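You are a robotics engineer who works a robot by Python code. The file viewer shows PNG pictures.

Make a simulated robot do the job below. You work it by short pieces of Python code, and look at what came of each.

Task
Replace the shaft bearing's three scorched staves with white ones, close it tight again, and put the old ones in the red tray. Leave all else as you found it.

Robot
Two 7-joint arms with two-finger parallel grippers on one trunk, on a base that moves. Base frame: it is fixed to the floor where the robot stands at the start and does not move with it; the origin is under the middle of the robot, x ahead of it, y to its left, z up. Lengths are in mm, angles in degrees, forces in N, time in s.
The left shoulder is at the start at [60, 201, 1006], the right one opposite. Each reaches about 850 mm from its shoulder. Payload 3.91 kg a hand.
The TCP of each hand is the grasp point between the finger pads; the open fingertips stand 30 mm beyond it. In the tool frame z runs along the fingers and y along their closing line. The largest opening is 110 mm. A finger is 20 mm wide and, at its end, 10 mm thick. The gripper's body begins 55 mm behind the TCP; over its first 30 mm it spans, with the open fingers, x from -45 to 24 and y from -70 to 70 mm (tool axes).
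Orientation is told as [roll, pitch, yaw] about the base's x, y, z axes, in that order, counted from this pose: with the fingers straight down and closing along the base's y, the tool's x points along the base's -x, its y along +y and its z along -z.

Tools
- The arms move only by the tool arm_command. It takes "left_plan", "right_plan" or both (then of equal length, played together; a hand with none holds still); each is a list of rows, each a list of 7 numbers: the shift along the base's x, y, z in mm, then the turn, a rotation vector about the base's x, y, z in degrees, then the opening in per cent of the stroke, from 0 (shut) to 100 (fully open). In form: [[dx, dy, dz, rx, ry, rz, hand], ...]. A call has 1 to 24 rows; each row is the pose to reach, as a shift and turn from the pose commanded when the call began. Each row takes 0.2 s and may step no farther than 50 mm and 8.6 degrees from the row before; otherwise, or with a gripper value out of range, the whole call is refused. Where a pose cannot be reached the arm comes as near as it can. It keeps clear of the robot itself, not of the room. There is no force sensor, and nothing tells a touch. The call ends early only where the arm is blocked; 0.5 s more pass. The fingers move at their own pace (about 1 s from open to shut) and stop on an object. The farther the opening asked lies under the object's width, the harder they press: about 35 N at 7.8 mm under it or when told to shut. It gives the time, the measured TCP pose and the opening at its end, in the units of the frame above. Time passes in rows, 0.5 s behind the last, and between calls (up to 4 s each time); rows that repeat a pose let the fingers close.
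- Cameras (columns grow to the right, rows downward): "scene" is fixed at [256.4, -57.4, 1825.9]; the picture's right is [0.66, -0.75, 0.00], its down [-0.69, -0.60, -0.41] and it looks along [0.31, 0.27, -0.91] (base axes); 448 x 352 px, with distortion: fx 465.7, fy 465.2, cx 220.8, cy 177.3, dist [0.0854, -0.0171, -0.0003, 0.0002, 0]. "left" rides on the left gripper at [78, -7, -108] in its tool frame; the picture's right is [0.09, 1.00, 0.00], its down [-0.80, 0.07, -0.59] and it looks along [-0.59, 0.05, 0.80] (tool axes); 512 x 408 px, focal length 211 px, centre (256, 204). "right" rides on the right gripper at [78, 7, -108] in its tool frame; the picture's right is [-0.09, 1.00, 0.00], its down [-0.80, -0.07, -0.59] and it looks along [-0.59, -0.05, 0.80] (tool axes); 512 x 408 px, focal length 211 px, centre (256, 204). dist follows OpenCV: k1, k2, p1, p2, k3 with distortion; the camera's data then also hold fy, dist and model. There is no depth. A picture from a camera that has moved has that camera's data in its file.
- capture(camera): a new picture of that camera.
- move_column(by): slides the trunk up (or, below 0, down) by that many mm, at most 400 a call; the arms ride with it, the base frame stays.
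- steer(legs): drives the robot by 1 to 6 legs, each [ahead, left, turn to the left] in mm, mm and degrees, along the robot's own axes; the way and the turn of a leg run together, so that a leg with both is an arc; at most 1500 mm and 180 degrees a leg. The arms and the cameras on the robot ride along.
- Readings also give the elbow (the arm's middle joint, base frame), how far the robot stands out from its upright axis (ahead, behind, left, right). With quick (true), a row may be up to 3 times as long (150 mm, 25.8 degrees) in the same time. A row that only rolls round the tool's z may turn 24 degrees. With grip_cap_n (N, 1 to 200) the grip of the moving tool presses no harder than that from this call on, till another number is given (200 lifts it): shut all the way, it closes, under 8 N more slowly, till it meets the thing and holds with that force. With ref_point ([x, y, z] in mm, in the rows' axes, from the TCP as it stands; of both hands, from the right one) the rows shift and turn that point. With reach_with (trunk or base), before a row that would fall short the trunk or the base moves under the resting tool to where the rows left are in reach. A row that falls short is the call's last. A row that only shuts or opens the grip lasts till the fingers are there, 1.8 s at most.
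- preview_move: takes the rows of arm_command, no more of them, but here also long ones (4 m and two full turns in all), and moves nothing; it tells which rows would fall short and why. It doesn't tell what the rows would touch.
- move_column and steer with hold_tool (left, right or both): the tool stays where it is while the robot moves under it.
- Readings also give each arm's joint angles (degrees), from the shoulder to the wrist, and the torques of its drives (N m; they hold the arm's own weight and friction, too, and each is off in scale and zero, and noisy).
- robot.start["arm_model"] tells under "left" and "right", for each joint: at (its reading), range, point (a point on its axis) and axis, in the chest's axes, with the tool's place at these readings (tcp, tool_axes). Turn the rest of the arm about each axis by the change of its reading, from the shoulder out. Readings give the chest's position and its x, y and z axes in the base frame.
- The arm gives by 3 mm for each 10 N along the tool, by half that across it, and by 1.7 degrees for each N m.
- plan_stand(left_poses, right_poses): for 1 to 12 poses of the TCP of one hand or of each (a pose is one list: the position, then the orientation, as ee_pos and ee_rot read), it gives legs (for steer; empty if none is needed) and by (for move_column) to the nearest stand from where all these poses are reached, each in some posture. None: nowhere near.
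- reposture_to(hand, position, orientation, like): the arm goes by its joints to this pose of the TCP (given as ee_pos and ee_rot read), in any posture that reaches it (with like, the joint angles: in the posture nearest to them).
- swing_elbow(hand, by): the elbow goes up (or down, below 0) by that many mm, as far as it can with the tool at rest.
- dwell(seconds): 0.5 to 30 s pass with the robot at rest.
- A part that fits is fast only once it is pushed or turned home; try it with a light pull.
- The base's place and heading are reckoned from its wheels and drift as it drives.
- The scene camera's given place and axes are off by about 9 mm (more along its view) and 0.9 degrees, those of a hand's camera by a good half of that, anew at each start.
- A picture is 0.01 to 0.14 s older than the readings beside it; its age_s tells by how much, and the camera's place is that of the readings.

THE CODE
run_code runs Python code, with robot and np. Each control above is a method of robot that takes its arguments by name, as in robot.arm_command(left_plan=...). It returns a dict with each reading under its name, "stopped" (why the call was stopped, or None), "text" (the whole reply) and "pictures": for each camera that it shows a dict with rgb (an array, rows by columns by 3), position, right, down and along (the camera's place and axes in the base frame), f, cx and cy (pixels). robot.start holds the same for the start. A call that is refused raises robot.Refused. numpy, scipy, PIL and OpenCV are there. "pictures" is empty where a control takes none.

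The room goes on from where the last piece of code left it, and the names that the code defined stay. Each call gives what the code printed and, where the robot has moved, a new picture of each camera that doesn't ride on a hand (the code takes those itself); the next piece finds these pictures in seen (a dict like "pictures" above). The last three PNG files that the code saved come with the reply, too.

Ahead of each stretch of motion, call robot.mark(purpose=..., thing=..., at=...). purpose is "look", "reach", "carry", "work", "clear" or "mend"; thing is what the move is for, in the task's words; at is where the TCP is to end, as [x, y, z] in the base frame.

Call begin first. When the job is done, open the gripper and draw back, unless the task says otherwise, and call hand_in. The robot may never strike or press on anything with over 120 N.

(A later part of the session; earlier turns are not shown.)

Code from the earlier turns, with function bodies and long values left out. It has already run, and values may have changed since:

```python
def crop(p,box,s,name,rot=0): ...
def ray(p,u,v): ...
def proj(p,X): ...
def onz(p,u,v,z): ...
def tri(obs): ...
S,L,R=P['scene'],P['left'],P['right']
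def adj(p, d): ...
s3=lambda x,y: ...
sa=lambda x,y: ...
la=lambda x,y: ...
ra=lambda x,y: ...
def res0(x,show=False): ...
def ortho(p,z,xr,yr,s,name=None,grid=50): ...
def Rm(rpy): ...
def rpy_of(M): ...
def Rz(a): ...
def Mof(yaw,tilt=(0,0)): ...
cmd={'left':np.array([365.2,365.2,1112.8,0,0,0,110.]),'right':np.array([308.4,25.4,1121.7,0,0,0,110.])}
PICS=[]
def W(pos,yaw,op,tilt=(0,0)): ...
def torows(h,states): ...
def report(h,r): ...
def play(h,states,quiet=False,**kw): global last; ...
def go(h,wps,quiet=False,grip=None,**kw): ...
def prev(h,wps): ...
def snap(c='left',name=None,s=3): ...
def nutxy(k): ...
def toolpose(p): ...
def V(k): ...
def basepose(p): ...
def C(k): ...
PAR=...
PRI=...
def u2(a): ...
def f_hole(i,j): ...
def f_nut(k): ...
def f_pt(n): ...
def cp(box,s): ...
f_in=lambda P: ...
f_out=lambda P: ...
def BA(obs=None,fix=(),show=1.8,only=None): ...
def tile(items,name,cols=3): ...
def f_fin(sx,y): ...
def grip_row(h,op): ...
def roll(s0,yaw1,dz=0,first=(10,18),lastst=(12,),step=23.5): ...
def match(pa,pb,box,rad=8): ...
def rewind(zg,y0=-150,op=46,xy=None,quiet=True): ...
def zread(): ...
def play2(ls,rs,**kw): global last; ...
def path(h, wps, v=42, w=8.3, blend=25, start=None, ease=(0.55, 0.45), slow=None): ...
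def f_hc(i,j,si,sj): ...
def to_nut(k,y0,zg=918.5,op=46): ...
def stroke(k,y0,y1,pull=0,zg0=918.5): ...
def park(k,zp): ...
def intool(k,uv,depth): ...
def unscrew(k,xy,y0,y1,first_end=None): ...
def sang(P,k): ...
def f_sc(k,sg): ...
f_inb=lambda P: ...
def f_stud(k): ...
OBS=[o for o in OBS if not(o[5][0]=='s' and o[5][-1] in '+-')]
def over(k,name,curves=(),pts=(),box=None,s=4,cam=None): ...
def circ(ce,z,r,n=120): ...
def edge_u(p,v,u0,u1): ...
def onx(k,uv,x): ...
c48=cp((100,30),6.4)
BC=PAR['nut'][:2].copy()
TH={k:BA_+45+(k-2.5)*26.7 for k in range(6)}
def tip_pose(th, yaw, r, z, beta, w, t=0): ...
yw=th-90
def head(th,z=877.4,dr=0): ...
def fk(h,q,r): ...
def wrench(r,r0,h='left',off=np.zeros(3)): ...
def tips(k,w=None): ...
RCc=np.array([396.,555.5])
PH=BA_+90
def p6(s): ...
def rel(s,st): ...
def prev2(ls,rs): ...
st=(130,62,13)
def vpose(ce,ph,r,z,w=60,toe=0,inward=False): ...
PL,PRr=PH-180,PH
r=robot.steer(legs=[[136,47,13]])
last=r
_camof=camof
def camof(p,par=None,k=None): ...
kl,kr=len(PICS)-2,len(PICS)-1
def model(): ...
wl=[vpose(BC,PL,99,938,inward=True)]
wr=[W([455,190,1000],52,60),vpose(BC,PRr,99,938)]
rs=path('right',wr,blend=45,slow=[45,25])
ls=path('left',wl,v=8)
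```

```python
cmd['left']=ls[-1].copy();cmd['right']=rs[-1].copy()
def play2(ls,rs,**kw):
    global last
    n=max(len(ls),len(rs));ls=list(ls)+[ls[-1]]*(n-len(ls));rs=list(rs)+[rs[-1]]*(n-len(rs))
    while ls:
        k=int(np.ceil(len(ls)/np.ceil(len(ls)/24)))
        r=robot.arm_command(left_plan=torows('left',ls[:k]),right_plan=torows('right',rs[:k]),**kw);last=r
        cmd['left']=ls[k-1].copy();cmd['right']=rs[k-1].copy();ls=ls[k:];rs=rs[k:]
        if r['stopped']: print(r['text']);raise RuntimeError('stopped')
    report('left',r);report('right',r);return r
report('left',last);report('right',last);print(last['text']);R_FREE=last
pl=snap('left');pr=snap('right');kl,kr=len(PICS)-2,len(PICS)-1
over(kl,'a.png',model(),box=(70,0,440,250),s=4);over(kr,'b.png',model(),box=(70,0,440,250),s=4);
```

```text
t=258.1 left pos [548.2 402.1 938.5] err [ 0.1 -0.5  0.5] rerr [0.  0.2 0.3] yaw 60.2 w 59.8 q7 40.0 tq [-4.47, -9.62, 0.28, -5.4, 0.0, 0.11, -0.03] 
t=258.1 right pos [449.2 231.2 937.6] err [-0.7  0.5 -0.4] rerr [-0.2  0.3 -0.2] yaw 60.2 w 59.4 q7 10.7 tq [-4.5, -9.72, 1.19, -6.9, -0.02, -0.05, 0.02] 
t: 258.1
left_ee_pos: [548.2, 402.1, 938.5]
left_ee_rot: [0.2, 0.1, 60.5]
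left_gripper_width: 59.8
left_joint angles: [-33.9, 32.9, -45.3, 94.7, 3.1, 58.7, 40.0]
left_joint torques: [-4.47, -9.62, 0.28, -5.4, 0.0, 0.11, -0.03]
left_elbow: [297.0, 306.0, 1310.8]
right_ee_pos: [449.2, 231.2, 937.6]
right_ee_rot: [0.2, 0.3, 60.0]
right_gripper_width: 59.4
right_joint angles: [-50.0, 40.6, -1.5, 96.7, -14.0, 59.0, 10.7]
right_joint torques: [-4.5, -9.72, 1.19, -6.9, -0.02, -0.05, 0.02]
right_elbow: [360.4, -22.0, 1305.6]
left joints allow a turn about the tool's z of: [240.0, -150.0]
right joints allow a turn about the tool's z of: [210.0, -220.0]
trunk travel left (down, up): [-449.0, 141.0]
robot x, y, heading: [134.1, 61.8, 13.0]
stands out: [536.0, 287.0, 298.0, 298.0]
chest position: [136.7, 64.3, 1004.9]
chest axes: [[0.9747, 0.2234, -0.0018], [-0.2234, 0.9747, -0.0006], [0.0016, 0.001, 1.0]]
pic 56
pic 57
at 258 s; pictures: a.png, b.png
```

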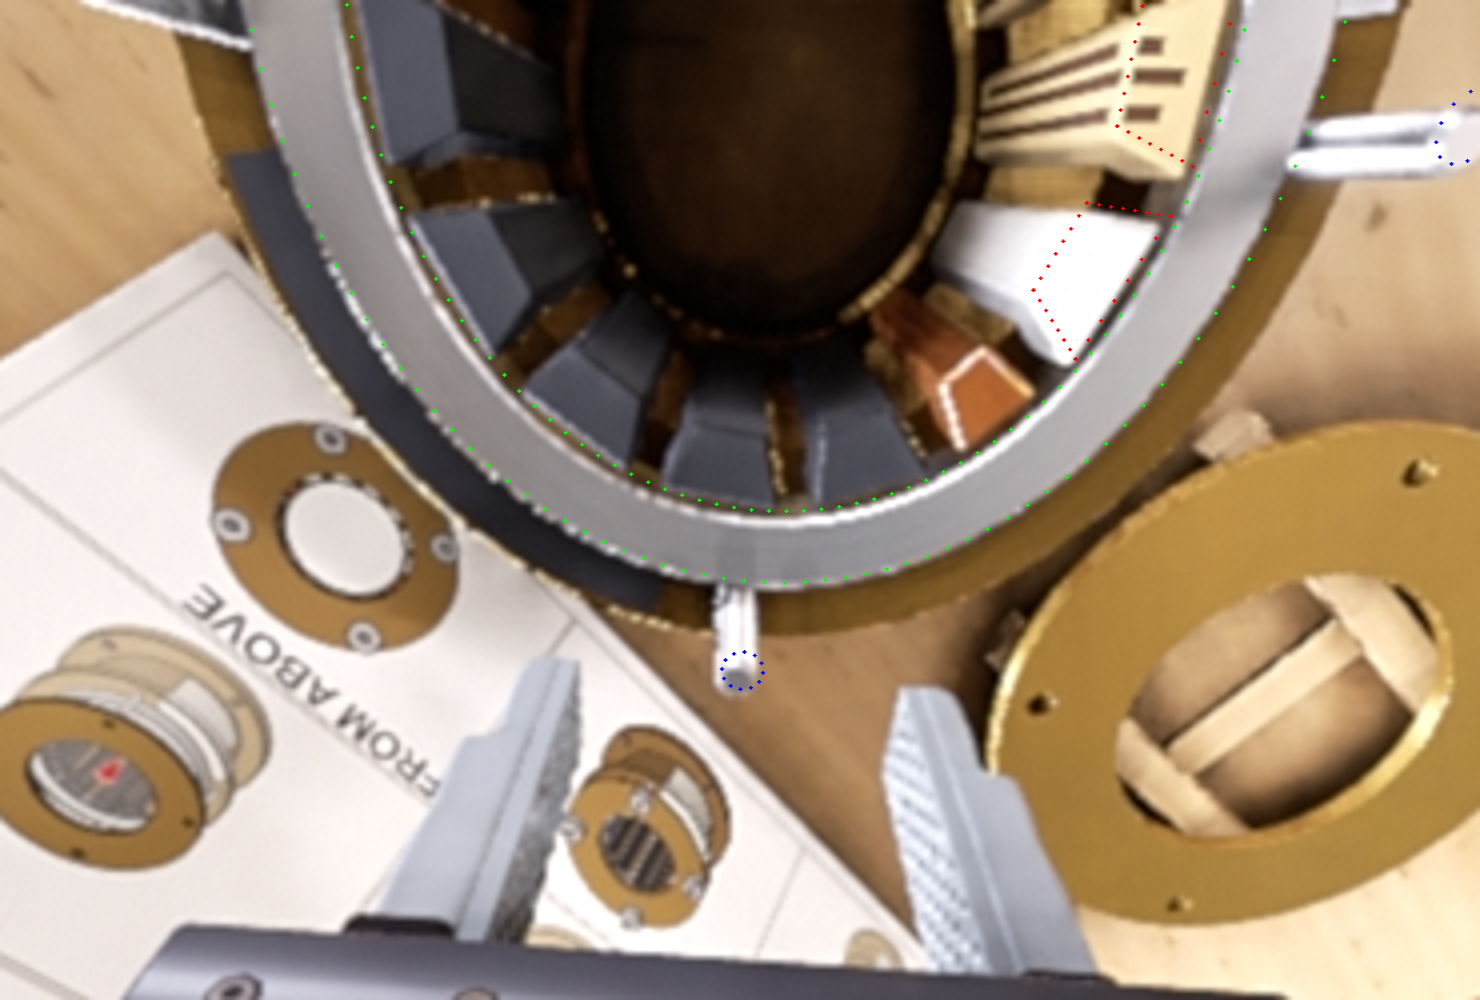

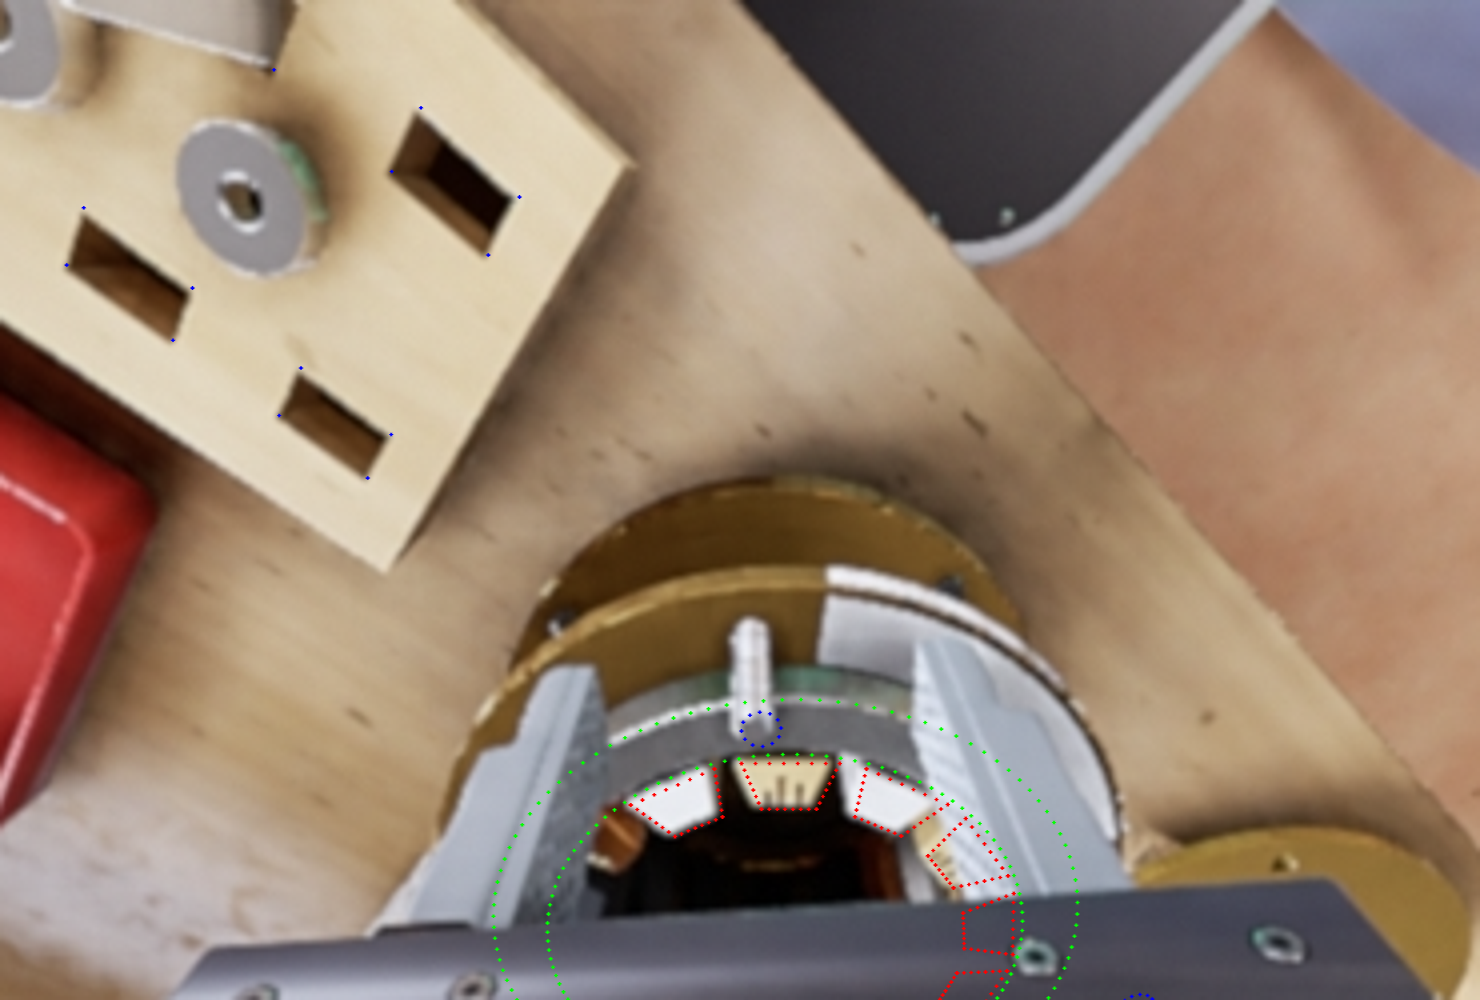

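```python
c56=cp((70,0),4);c54=cp((0,0),3.8);c55=cp((130,0),4)
PAR['hd']=np.array([51.6,65.4,7.,12.,877.4,26.7]);PRI['hd']=([51.6,65.4,7,12,877.4,26.7],[.7,.7,.4,.4,1,.2])
def f_hd(k,o,sg):
    def f(P):
        h=P['hd'];t=P['nut'][3]+45+(k-2.5)*h[5];return np.r_[P['nut'][:2],h[4]]+h[o]*u2(t)+sg*h[2+o]*u2(t+90)
    return f
OBS+=[('p',56,f_stud(3),c56(737,679),.5,'stud3'),('p',56,f_stud(0),c56(1462,140),1.2,'stud0'),('p',54,f_stud(3),c54(833,374),.5,'stud3'),('p',54,f_pt('knot'),c54(1472,17),.7,'knot'),
('p',56,f_hd(0,1,1),c56(1160,226),1.,'h0'),('p',56,f_hd(0,1,-1),c56(1072,367),1.,'h0'),('p',56,f_hd(1,1,-1),c56(1181,178),1.,'h1'),
('p',57,f_stud(1),c56(752,727),.5,'stud1')]
for ij,cs in [((0,0),[(418,112),(516,199),(390,172),(487,257)]),((1,0),[(299,372),(390,436),(279,415),(366,479)]),((1,1),[(83,212),(192,290),(66,266),(172,341)])]:
    for (si,sj),q in zip([(-1,1),(-1,-1),(1,1),(1,-1)],cs): OBS.append(('p',57,f_hc(*ij,si,sj),c56(*q),.6,'hc'))
for ij,q in {(0,0):(1044,455),(0,2):(815,486),(0,3):(703,501),(0,4):(594,515),(0,5):(487,530),(0,6):(383,544),(1,0):(1012,592),(1,1):(907,604),(1,2):(803,617),(1,4):(602,642),(1,6):(409,666)}.items(): OBS.append(('p',55,f_hole(*ij),c55(*q),.4,'hole'))
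OBS+=[('t',57,f_fin(1,-29.8),c56(595,667),.6,'fin'),('t',57,f_fin(1,29.8),c56(920,641),.6,'fin'),('t',55,f_fin(1,-55),c55(216,678),.7,'fin'),('t',55,f_fin(1,55),c55(818,632),.7,'fin')]
PAR['wc']=np.array([440.,237,862]);PAR['wd']=np.array([410.,350,862])
cS_=lambda x,y:(105+x/11-.5,130+y/11-.5)
OBS+=[('p',48,f_pt('wc'),c48(367,15),.5,'wc'),('p',57,f_pt('wc'),c56(826,596),.6,'wc'),('p',47,f_pt('wc'),cS_(675,1057),.5,'wc'),('p',14,f_pt('wc'),(325+1152/7,105+507/7),.6,'wc'),('p',48,f_pt('wd'),c48(1294,130),.5,'wd'),('p',47,f_pt('wd'),cS_(178,832),.5,'wd')]
o48=lambda u,v:tuple(proj(C(48),[590-v/8,407-u/8,877])[0])
for k,o,sg,q in [(2,0,-1,(682,1139)),(2,0,1,(795,1139)),(2,1,-1,(641,1257)),(2,1,1,(835,1250)),(1,0,-1,(491,1080)),(1,0,1,(591,1122)),(1,1,-1,(414,1160)),(1,1,1,(592,1242)),(4,1,1,(1199,940)),(4,1,-1,(1095,1104)),(4,0,1,(1092,921))]:
    OBS.append(('p',48,f_hd(k,o,sg),o48(*q),.7,'hd%d'%k))
BA(show=2.5)
```

```text
res 2 out [272.9 199.3] [1.56]
  res 1 out [282.5 110. ] [1.57]
  res 4 nut1 [450.  123.7] [-2.01, 1.8]
  res 4 in [251.7 128.3] [2.98]
  res 17 out [ 60. 155.] [2.74]
  res 48 stud0 [317.5  88.1] [0.31, -1.56]
dS [2.15, -3.95, 1.84, 0.31, 0.6, 0.16] +- [3.67, 4.34, 1.78, 0.24, 0.2, 0.1]
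dL [0.65, -1.37, -7.9, -0.53, 0.22, -0.28] +- [0.24, 0.4, 0.62, 0.08, 0.07, 0.07]
dR [-2.58, 3.93, -5.82, 0.11, -0.09, -0.21] +- [0.4, 0.55, 0.83, 0.11, 0.09, 0.08]
rack [464.38, 123.24, 796.89, 15.67, 69.91, 55.0] +- [0.51, 0.47, 0.89, 0.1, 0.21, 0.1]
nut [500.51, 316.93, 898.28, 150.32, 90.91] +- [0.35, 0.38, 0.78, 0.11, 0.17]
knot [351.67, 407.23, 757.38] +- [0.55, 0.49, 1.14]
bolt [412.04, 292.48, 780.33] +- [0.66, 0.95, 1.43]
cov [885.18, 104.19, 58.75] +- [0.81, 0.28, 0.18]
r1 [407.86, 449.35, 774.58] +- [0.66, 0.61, 2.13]
r2 [305.02, 622.7, 771.65] +- [1.06, 1.37, 2.04]
r3 [473.7, 482.36, 770.73] +- [0.66, 0.85, 2.89]
r4 [393.03, 442.66, 772.51] +- [0.71, 0.63, 2.2]
fin [9.56, 30.17, 0.75] +- [0.22, 0.49, 0.19]
hs [15.13, 26.23] +- [0.18, 0.19]
cth [9.29] +- [0.41]
stud [903.88] +- [0.75]
odo [1.42, 0.2, 0.05, 0.01] +- [0.38, 0.4, 0.46, 0.09]
hd [51.63, 65.22, 6.89, 12.08, 877.27, 26.75] +- [0.31, 0.27, 0.26, 0.18, 0.77, 0.11]
wc [435.13, 240.04, 858.99] +- [0.48, 0.51, 0.93]
wd [404.93, 350.73, 854.37] +- [0.56, 1.04, 4.34]
rms 0.6703348484161424
at 258 s; pictures: none, as the robot has not moved
```

```python
BC=PAR['nut'][:2].copy();BA_=PAR['nut'][3];TH={k:BA_+45+(k-2.5)*PAR['hd'][5] for k in range(6)};PL,PRr=BA_-90,BA_+90
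RCc=np.array([397.7,555.7])
def both(ce,r,z,toe=0,dl=(0,0,0),dr=(0,0,0)):
    a=vpose(ce,PL,r,z,toe=toe,inward=True);b=vpose(ce,PRr,r,z,toe=toe);a[:3]+=dl;b[:3]+=dr;return a,b
def go2(wps,**kw):
    ls=path('left',[w[0] for w in wps],**kw)
    # the right hand follows the left hand's timing exactly
    idx=path('left',[np.r_[w[0][:6],0] for w in wps],**kw)
    A=np.array([cmd['left'][:6]]+[w[0][:6] for w in wps]);rs=path('right',[w[1] for w in wps],**kw)
    if len(rs)!=len(ls):
        full=np.array([cmd['right']]+rs);t=np.linspace(0,1,len(full));tt=np.linspace(0,1,len(ls)+1)[1:]
        rs=[np.array([np.interp(x,t,full[:,k]) for k in range(7)]) for x in tt]
    return play2(ls,rs)
go2([both(BC,91.5,905),both(BC,91,892.3),both(BC,81,892.3,toe=1)],blend=[5,2.5],slow=[14,6,3])
print(wrench(last,R_FREE,'left'),wrench(last,R_FREE,'right'))
pl=snap('left');pr=snap('right');pl['free']=pr['free']=False
tile([(pl,(170,90,350,240),4),(pr,(170,100,350,250),4)],'a.png',2)
```

```text
t=260.3 left pos [542.1 394.2 891.4] err [ 1.5  6.9 -0.9] rerr [ 1.  -0.5  0.2] yaw 60.3 w 59.9 q7 39.5 tq [-9.19, -8.23, 5.38, -0.88, 2.09, 2.5, 0.1] 
t=260.3 right pos [456.  241.9 890.6] err [-4.4 -4.7 -1.7] rerr [-1.1  0.3  0.2] yaw 60.3 w 59.5 q7 10.8 tq [-4.56, -11.07, 1.42, -14.67, -0.49, -2.72, 0.02] 
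[ -9.9 -14.1  -0.3] [10.3  9.9  3.5]
pic 58
pic 59
at 260 s; pictures: scene, a.png
```

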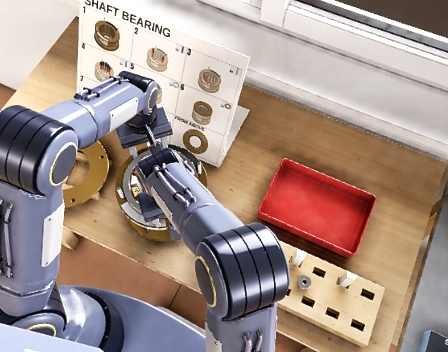

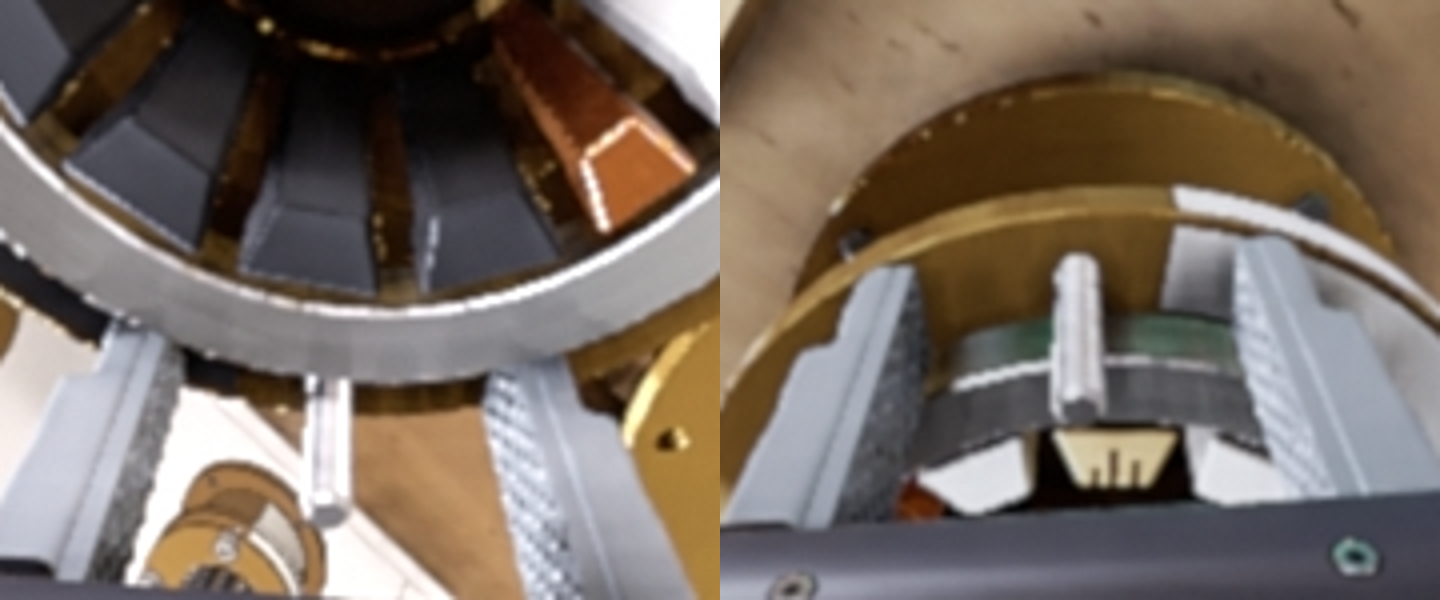

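```python
DR=-1.0*u2(PRr)
def sq(ce,z,r=76.8,toe=1.9,d=(0,0,0)): return both(ce,r,z,toe,dl=np.array(d),dr=DR+d)
robot.mark(purpose='carry',thing='steel ring of the shaft bearing, onto the cover',at=[*map(float,vpose(RCc,PL,87.5,813)[:3])])
go2([sq(BC,893),sq(BC,906)],blend=0,slow=[2.2,3.5])
print(wrench(last,R_FREE,'left'),wrench(last,R_FREE,'right'))
pl=snap('left');pr=snap('right');pl['free']=pr['free']=False
tile([(PICS[58],(170,90,350,240),4),(PICS[59],(170,100,350,250),4),(pl,(170,90,350,240),4),(pr,(170,100,350,250),4)],'a.png',2)
```

```text
t=262.1 left pos [542.5 393.3 905.1] err [ 4.   9.6 -0.9] rerr [ 2.1 -1.   0.3] yaw 60.3 w 59.9 q7 40.5 tq [-11.99, -8.39, 8.82, 1.45, 3.79, 4.83, 0.08] 
t=262.1 right pos [457.9 242.2 903.1] err [-5.1 -8.9 -2.9] rerr [-1.8  0.7  0.2] yaw 60.3 w 59.5 q7 10.6 tq [-6.45, -13.54, 1.79, -21.97, -0.81, -4.75, 0.04] 
[-20.  -24.1   4.6] [17.6 17.9 12. ]
pic 60
pic 61
at 262 s; pictures: scene, a.png
```

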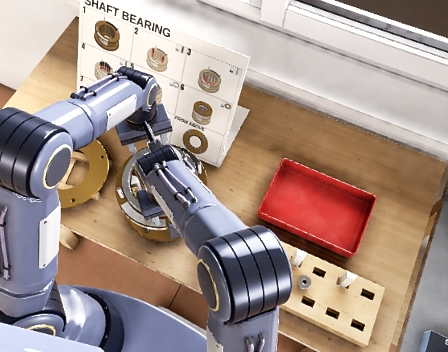

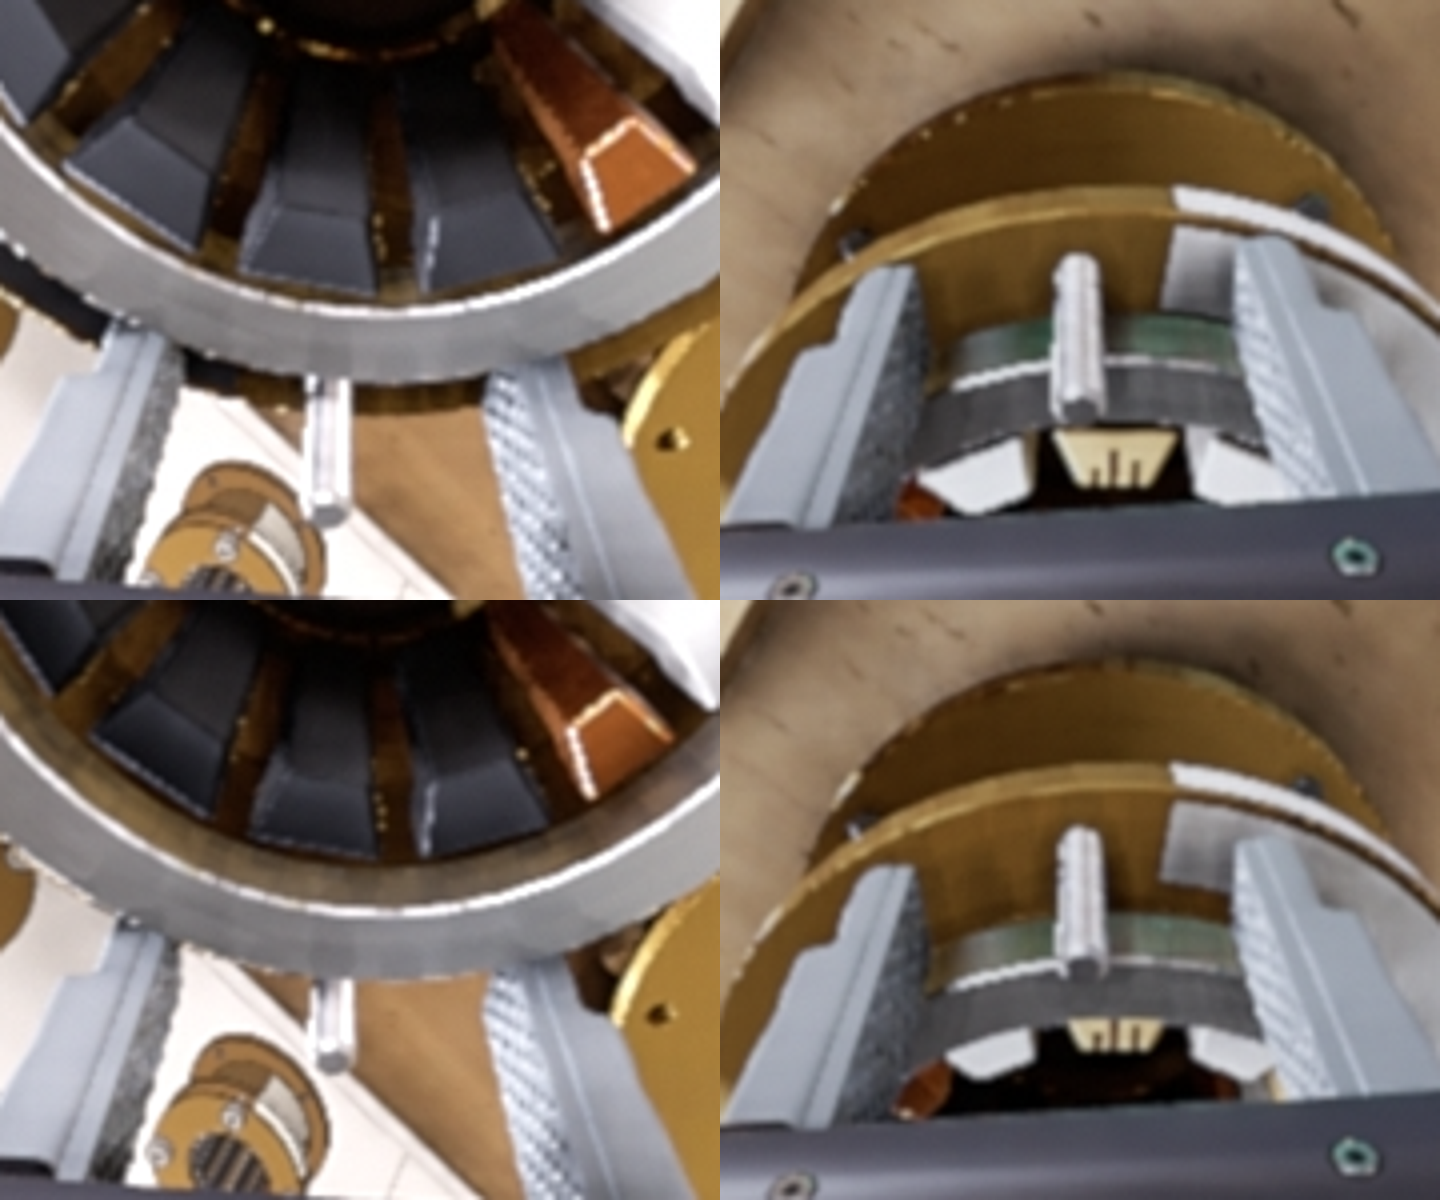

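```python
wps=[sq(BC,953),sq(RCc,953),sq(RCc,850)]
print(prev2([w[0] for w in wps]+[sq(RCc,812)[0]],[w[1] for w in wps]+[sq(RCc,812)[1]]))
go2(wps,blend=[10,26],slow=[10,24,20],ease=(.5,.5))
print(wrench(last,R_FREE,'left'),wrench(last,R_FREE,'right'))
pl=snap('left');pr=snap('right');pl['free']=pr['free']=False
tile([(pl,(70,0,440,250),2),(pr,(70,0,440,250),2),(pl,(170,90,350,240),4),(pr,(170,100,350,250),4)],'a.png',2)
```

```text
every row is in reach
t=267.0 left pos [438.4 632.3 852.6] err [2.7 9.9 2.6] rerr [ 2.8 -1.7 -0.2] yaw 60.3 w 60.0 q7 1.9 tq [-6.73, -8.01, 3.95, 6.8, 0.84, 7.73, 0.17] 
t=267.0 right pos [354.1 482.5 845.3] err [-6.1 -7.3 -4.7] rerr [-1.9  1.1 -0.2] yaw 60.3 w 59.7 q7 22.8 tq [0.0, -22.1, -1.37, -21.74, -2.67, -5.41, -0.26] 
[-23.5 -29.    8.6] [21.5 20.9 15.4]
pic 62
pic 63
at 267 s; pictures: scene, a.png
```

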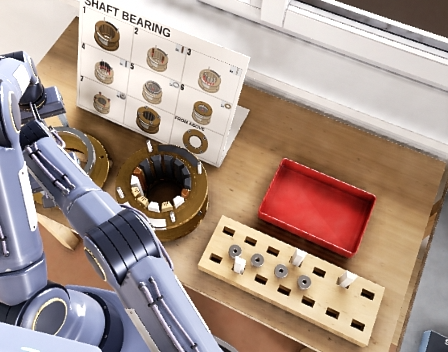

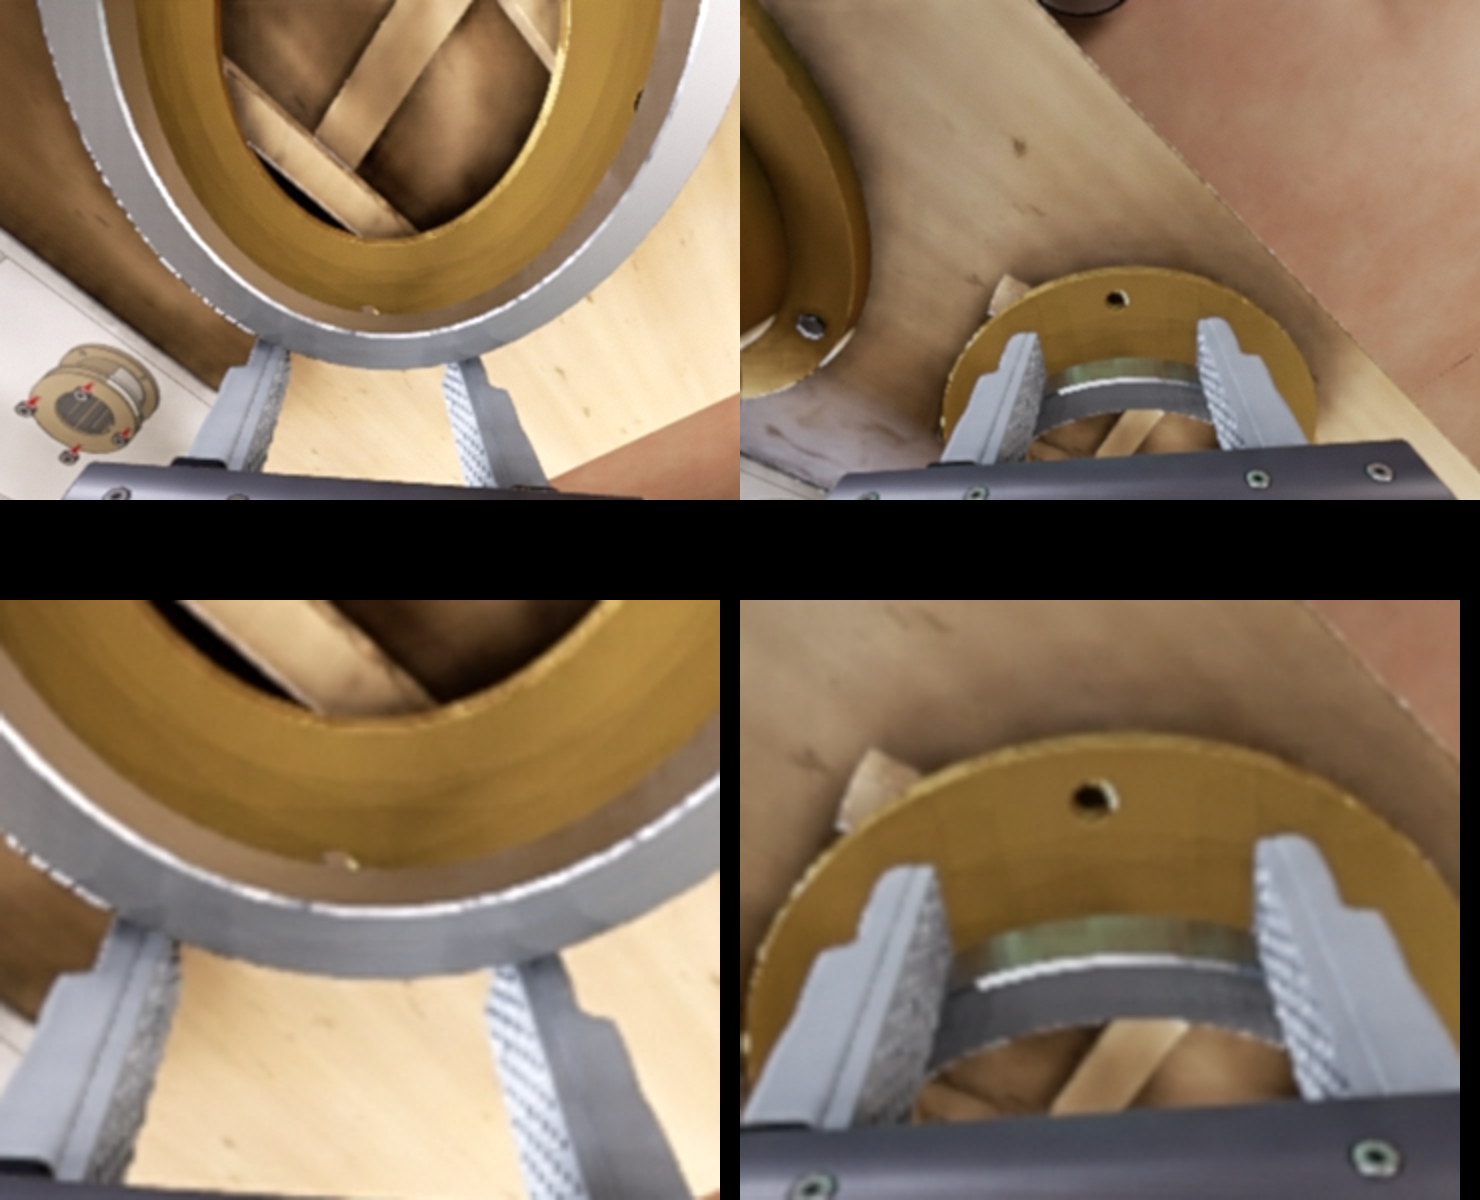

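```python
def sqz(ce,zl,zr,r=76.8,toe=1.9,d=(0,0,0)):
    a,b=sq(ce,0,r,toe,d);a[2]=zl;b[2]=zr;return a,b
go2([sqz(RCc,818,824),sqz(RCc,809,814.5)],blend=0,slow=[14,4.5])
print(wrench(last,R_FREE,'left'),wrench(last,R_FREE,'right'))
pl=snap('left');pr=snap('right');pl['free']=pr['free']=False
tile([(pl,(70,0,440,250),2),(pr,(70,0,440,250),2),(pl,(170,90,350,240),4),(pr,(170,100,350,250),4)],'a.png',2)
```

```text
t=268.5 left pos [441.2 632.4 814.4] err [ 5.5 10.   5.4] rerr [ 2.1 -1.4 -0. ] yaw 60.3 w 59.7 q7 0.1 tq [-5.14, -5.77, 3.54, 7.64, 0.34, 6.52, 0.1] 
t=268.5 right pos [354.8 481.9 814. ] err [-5.4 -7.9 -0.5] rerr [-1.8  0.8 -0.1] yaw 60.3 w 59.7 q7 22.7 tq [-0.06, -18.2, -1.09, -18.01, -2.25, -5.15, -0.14] 
[-20.6 -23.8   1.1] [19.2 20.   6.3]
pic 64
pic 65
at 269 s; pictures: scene, a.png
```

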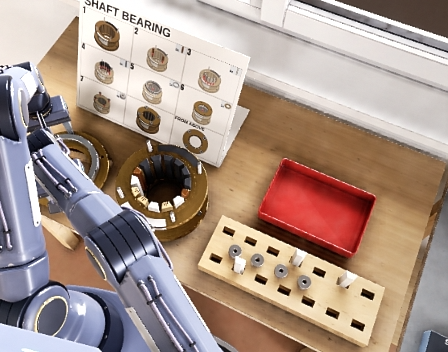

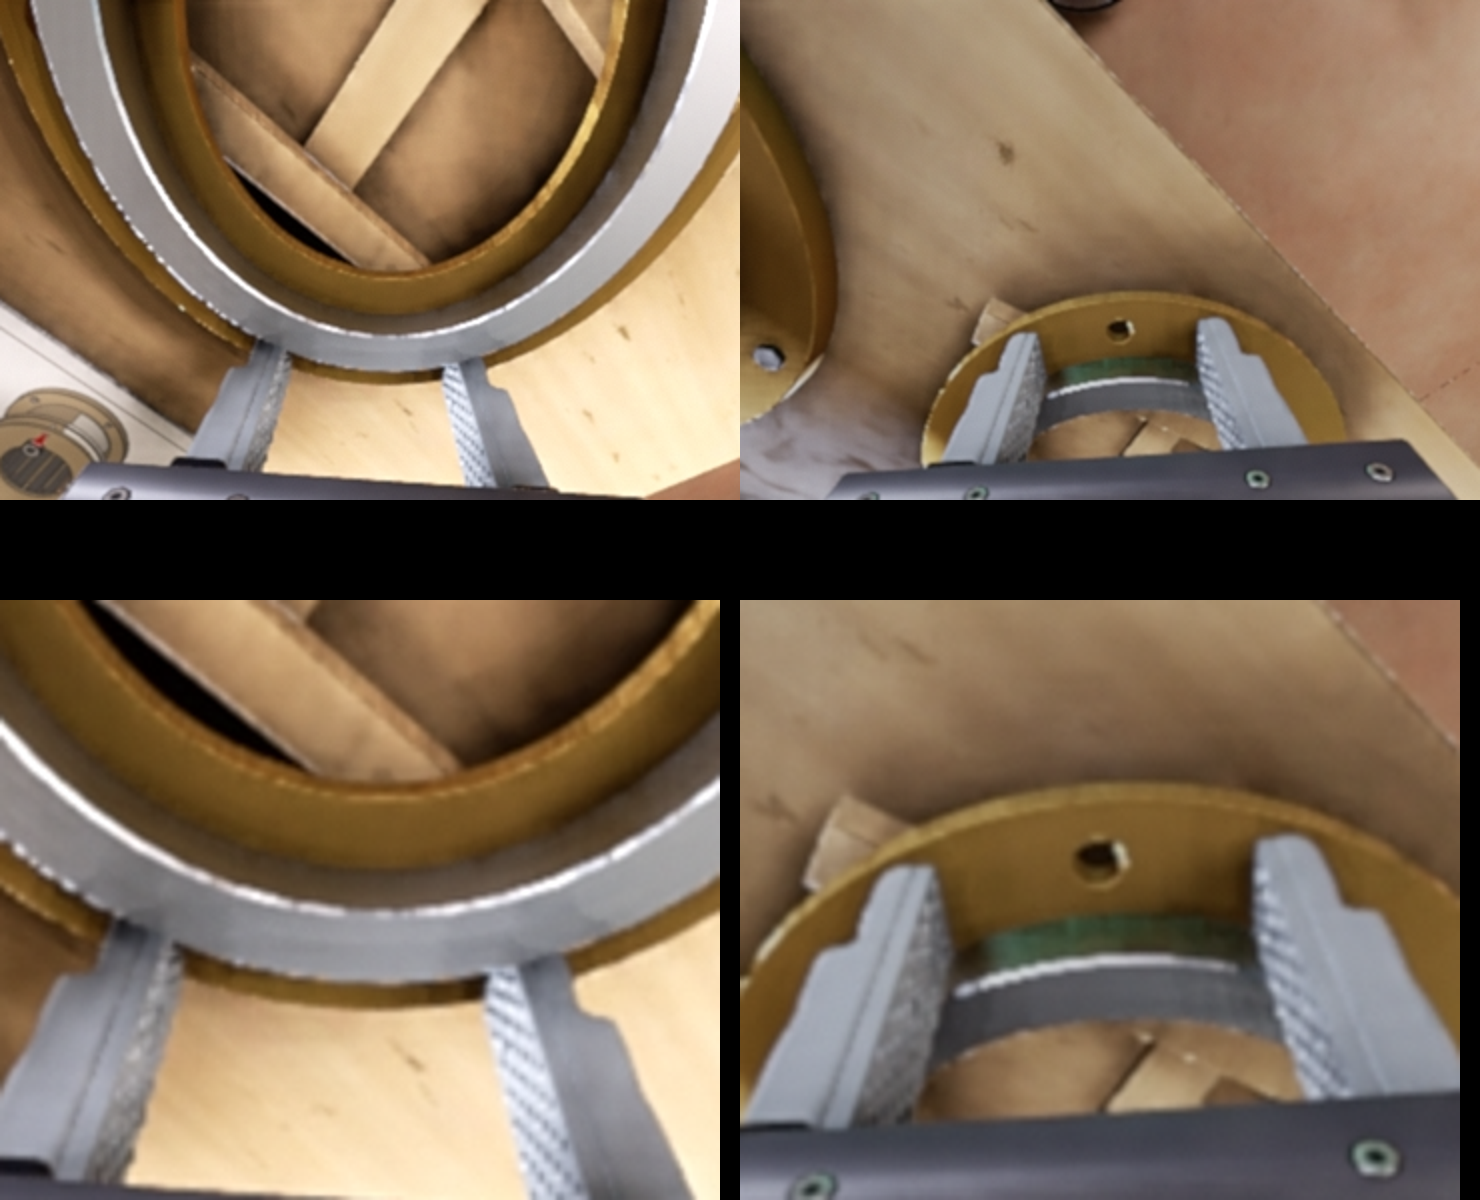

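```python
REF_RING=(64,65);RING_C=np.array([398.,557.2])
robot.mark(purpose='clear',thing='steel ring of the shaft bearing',at=[*map(float,vpose(RCc,PL,94,870)[:3])])
go2([both(RING_C,87,814.3),both(RING_C,93.5,815),both(RING_C,94,860)],blend=[0,3],slow=[3.5,5,20],ease=(.6,.9))
pl=snap('left');KRING=len(PICS)-1
RS=58.4
def slot(k,z,yaw,op,dr=0,dt=0): return W(np.r_[BC,z]+(RS+dr)*u2(TH[k])+dt*u2(TH[k]+90),yaw,op)
cr=cmd['right'];cl=cmd['left']
wr=[W([cr[0]+10,cr[1]-25,1010],58,60),W([400,120,1110],35,60),W([448,-276,1120],5,60)]
y2=TH[2]-90
wl=[W([cl[0],cl[1],975],62,60),W([*slot(2,0,0,0)[:2],975],y2-3,23),slot(2,917,y2,23)]
rs=path('right',wr,v=48,blend=[50,80]);ls=path('left',wl,blend=[40,25],slow=[16,30,18]);print(len(ls),len(rs))
n=max(len(ls),len(rs));A=ls+[ls[-1]]*(n-len(ls));B=rs+[rs[-1]]*(n-len(rs))
print([int(np.linalg.norm(a[:2]-b[:2])) for a,b in zip(A,B)]);print(prev2(A,B))
```

```text
t=270.7 left pos [442.7 639.8 861. ] err [-1.8  0.9  1. ] rerr [-0.2  0.3  0.1] yaw 60.3 w 59.6 q7 1.4 tq [-4.8, -12.45, -0.41, -4.76, 0.02, -0.01, 0.04] 
t=270.7 right pos [352.6 475.3 859. ] err [ 1.1 -0.2 -1. ] rerr [-0.2  0.  -0.1] yaw 60.3 w 59.5 q7 23.0 tq [-3.51, -17.74, 0.59, -7.93, -0.06, -0.03, -0.02] 
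pic 66
22 20
[190, 196, 203, 226, 265, 306, 343, 373, 387, 402, 417, 434, 450, 467, 484, 501, 518, 535, 571, 590, 590, 590]
every row is in reach
at 271 s; pictures: scene
```

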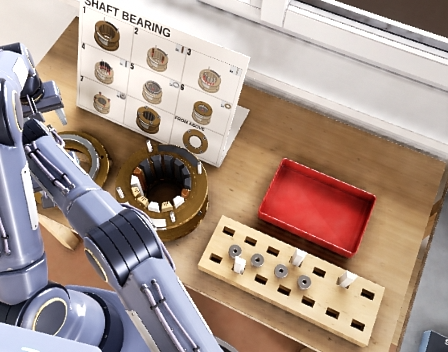

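```python
robot.mark(purpose='reach',thing='middle scorched stave',at=[*map(float,slot(2,892,0,0)[:3])])
play2(ls,rs)
p=snap('left','a.png');k=len(PICS)-1
def head(th,z=None,dr=0):
    h=PAR['hd'];z=h[4] if z is None else z
    er,et=u2(th),u2(th+90);q=[np.r_[BC,z]+(r+dr)*er+t*et for r,t in ((h[0],-h[2]),(h[0],h[2]),(h[1],h[3]),(h[1],-h[3]),(h[0],-h[2]))]
    return np.concatenate([np.linspace(a,b,8) for a,b in zip(q[:-1],q[1:])])
over(k,'b.png',model(),box=(170,70,330,230),s=9);print(C(k)['t'])
```

```text
t=276.9 left pos [443.7 315.4 918. ] err [1.6 0.5 1. ] rerr [-0.2 -0.   0. ] yaw 92.0 w 22.6 q7 105.8 tq [-3.26, -6.55, 2.34, -4.36, 0.02, 0.02, 0.03] 
t=276.9 right pos [ 446.2 -275.1 1118.1] err [-1.8  0.9 -1.9] rerr [ 0.   0.  -0.2] yaw 5.0 w 59.5 q7 8.4 tq [0.42, 4.56, 2.83, -6.31, 0.03, -0.03, 0.05] 
pic 67
[443.2 315.5 917.7]
at 277 s; pictures: scene, a.png, b.png
```

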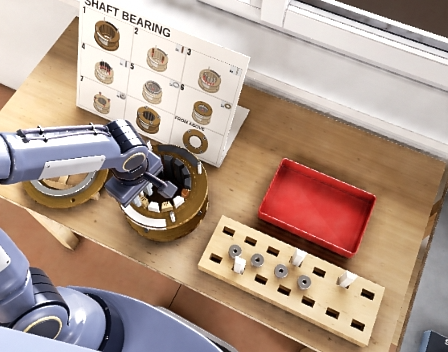

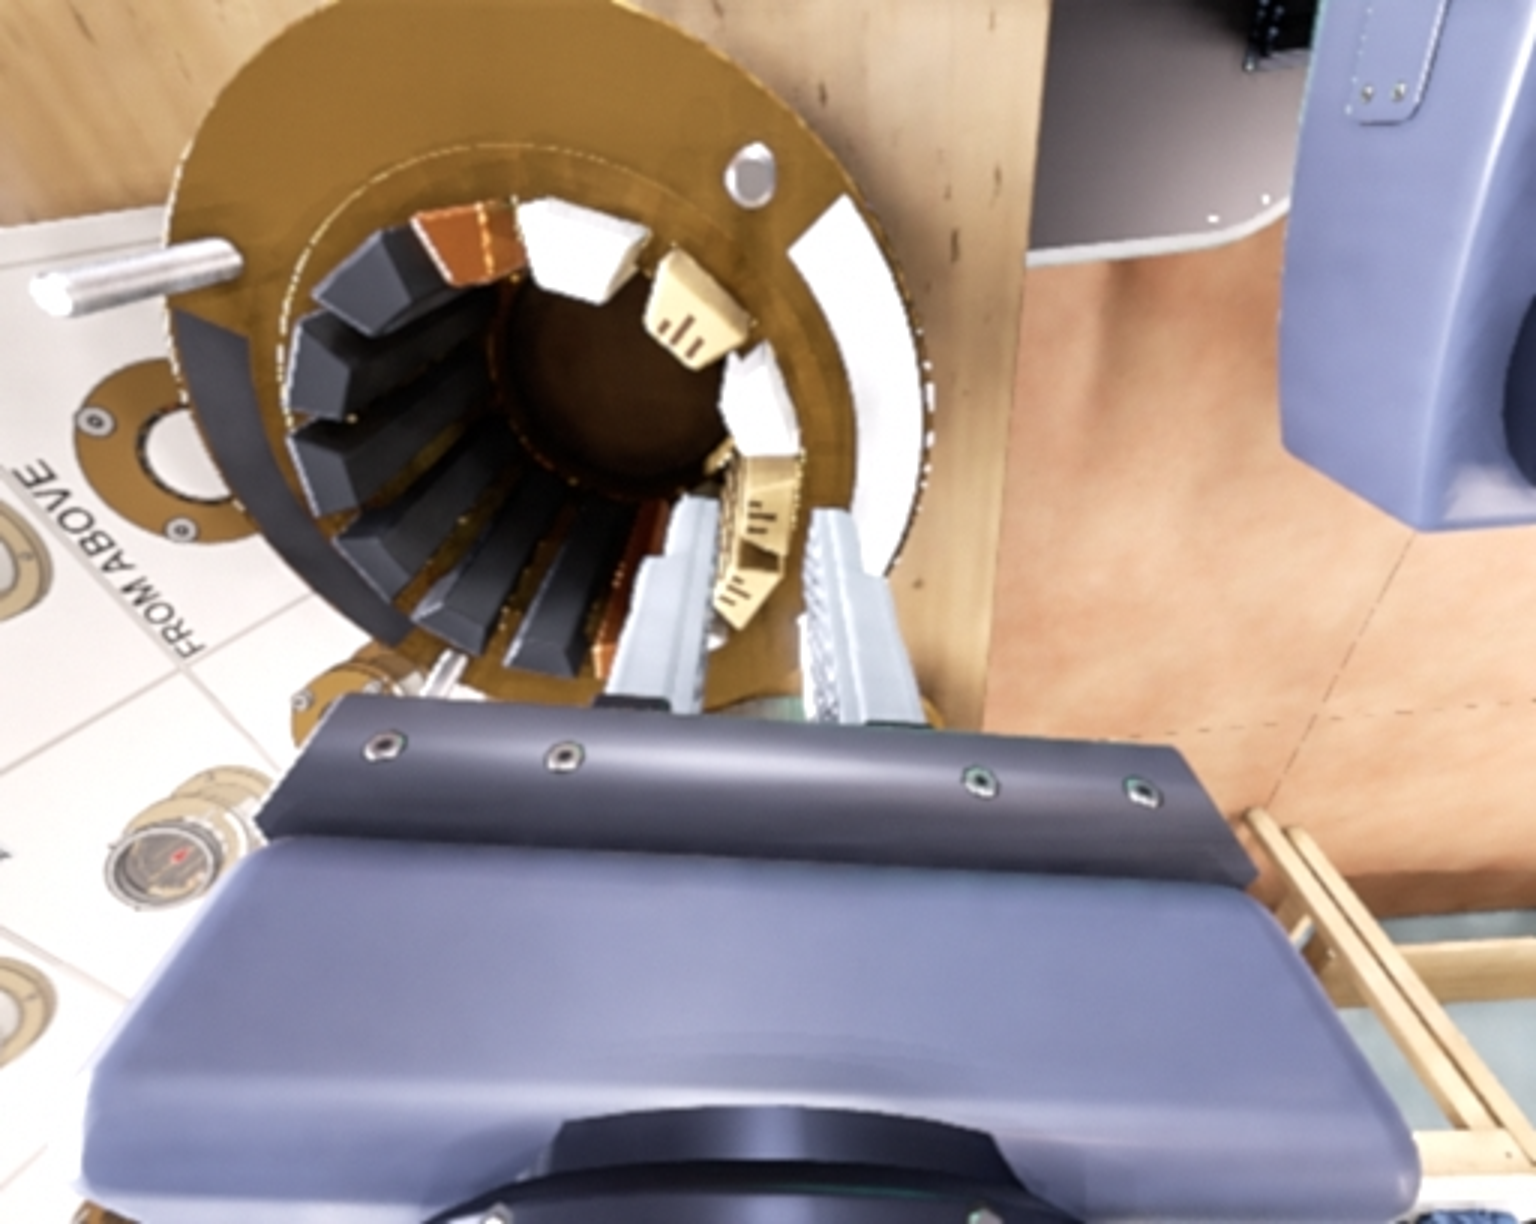

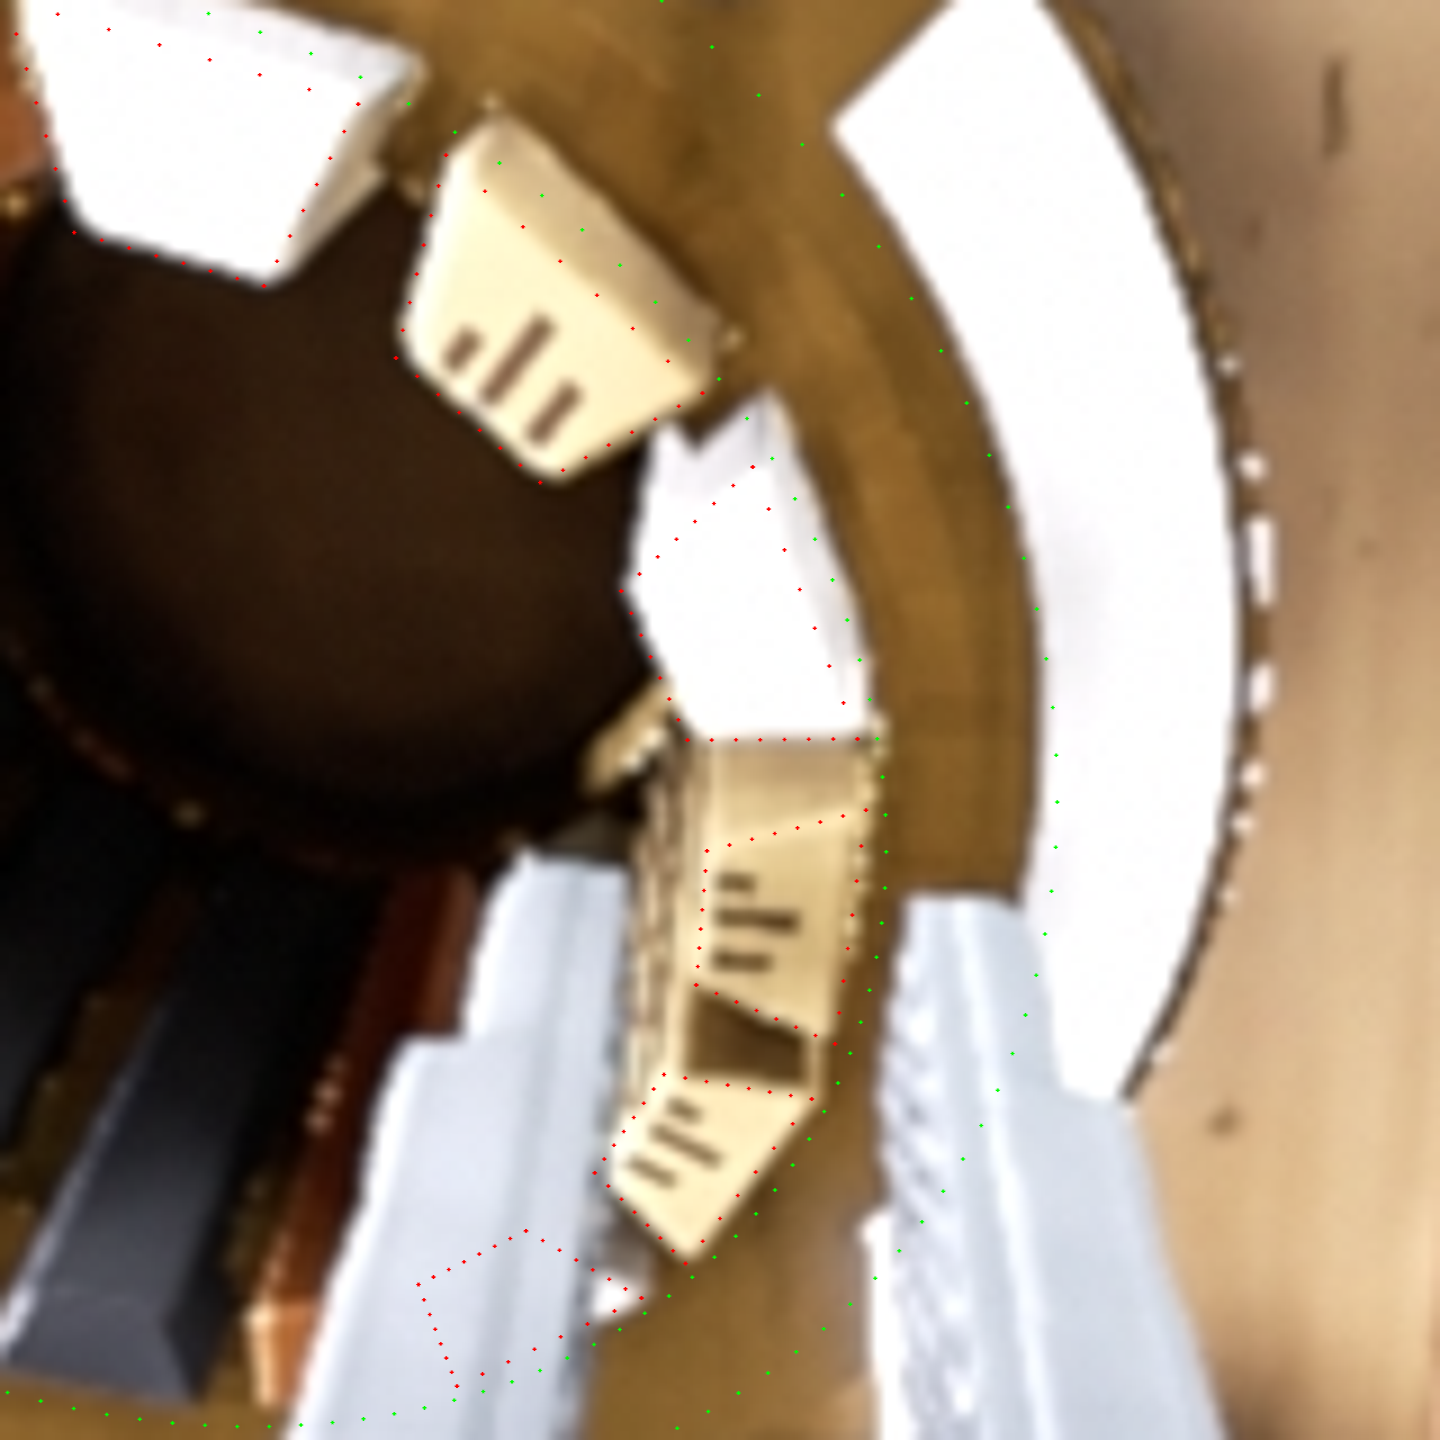

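```python
R_F=last
rows=path('left',[slot(2,892.3,y2,23,dr=.6)],v=9);g=rows[-1].copy();g[6]=0
play('left',rows+[g]);r0=last
p1=snap('left');p1['free']=False;KOLD=len(PICS)-1
robot.mark(purpose='work',thing='middle scorched stave, pull out of its groove',at=[*map(float,slot(2,1030,0,0)[:3])])
go('left',[slot(2,908,y2,0,dr=.6)],v=4);print(wrench(last,r0))
p2=snap('left');p2['free']=False
tile([(p1,(205,125,295,215),8),(p2,(205,125,295,215),8)],'a.png',2)
```

```text
t=278.8 left pos [440.6 314.3 891.8] err [-0.9 -0.6 -0.5] rerr [-0.1  0.1  0. ] yaw 92.0 w 13.0 q7 106.8 tq [-3.45, -7.03, 2.33, -4.13, 0.02, -0.03, 0.0] 
pic 68
t=280.1 left pos [441.  313.6 908.5] err [-0.5 -1.3  0.5] rerr [-0.1  0.1  0. ] yaw 92.0 w 13.0 q7 106.3 tq [-4.01, -6.48, 2.54, -4.54, -0.01, 0.01, 0.06] 
[-0.  -0.2  0.9]
pic 69
at 280 s; pictures: scene, a.png
```

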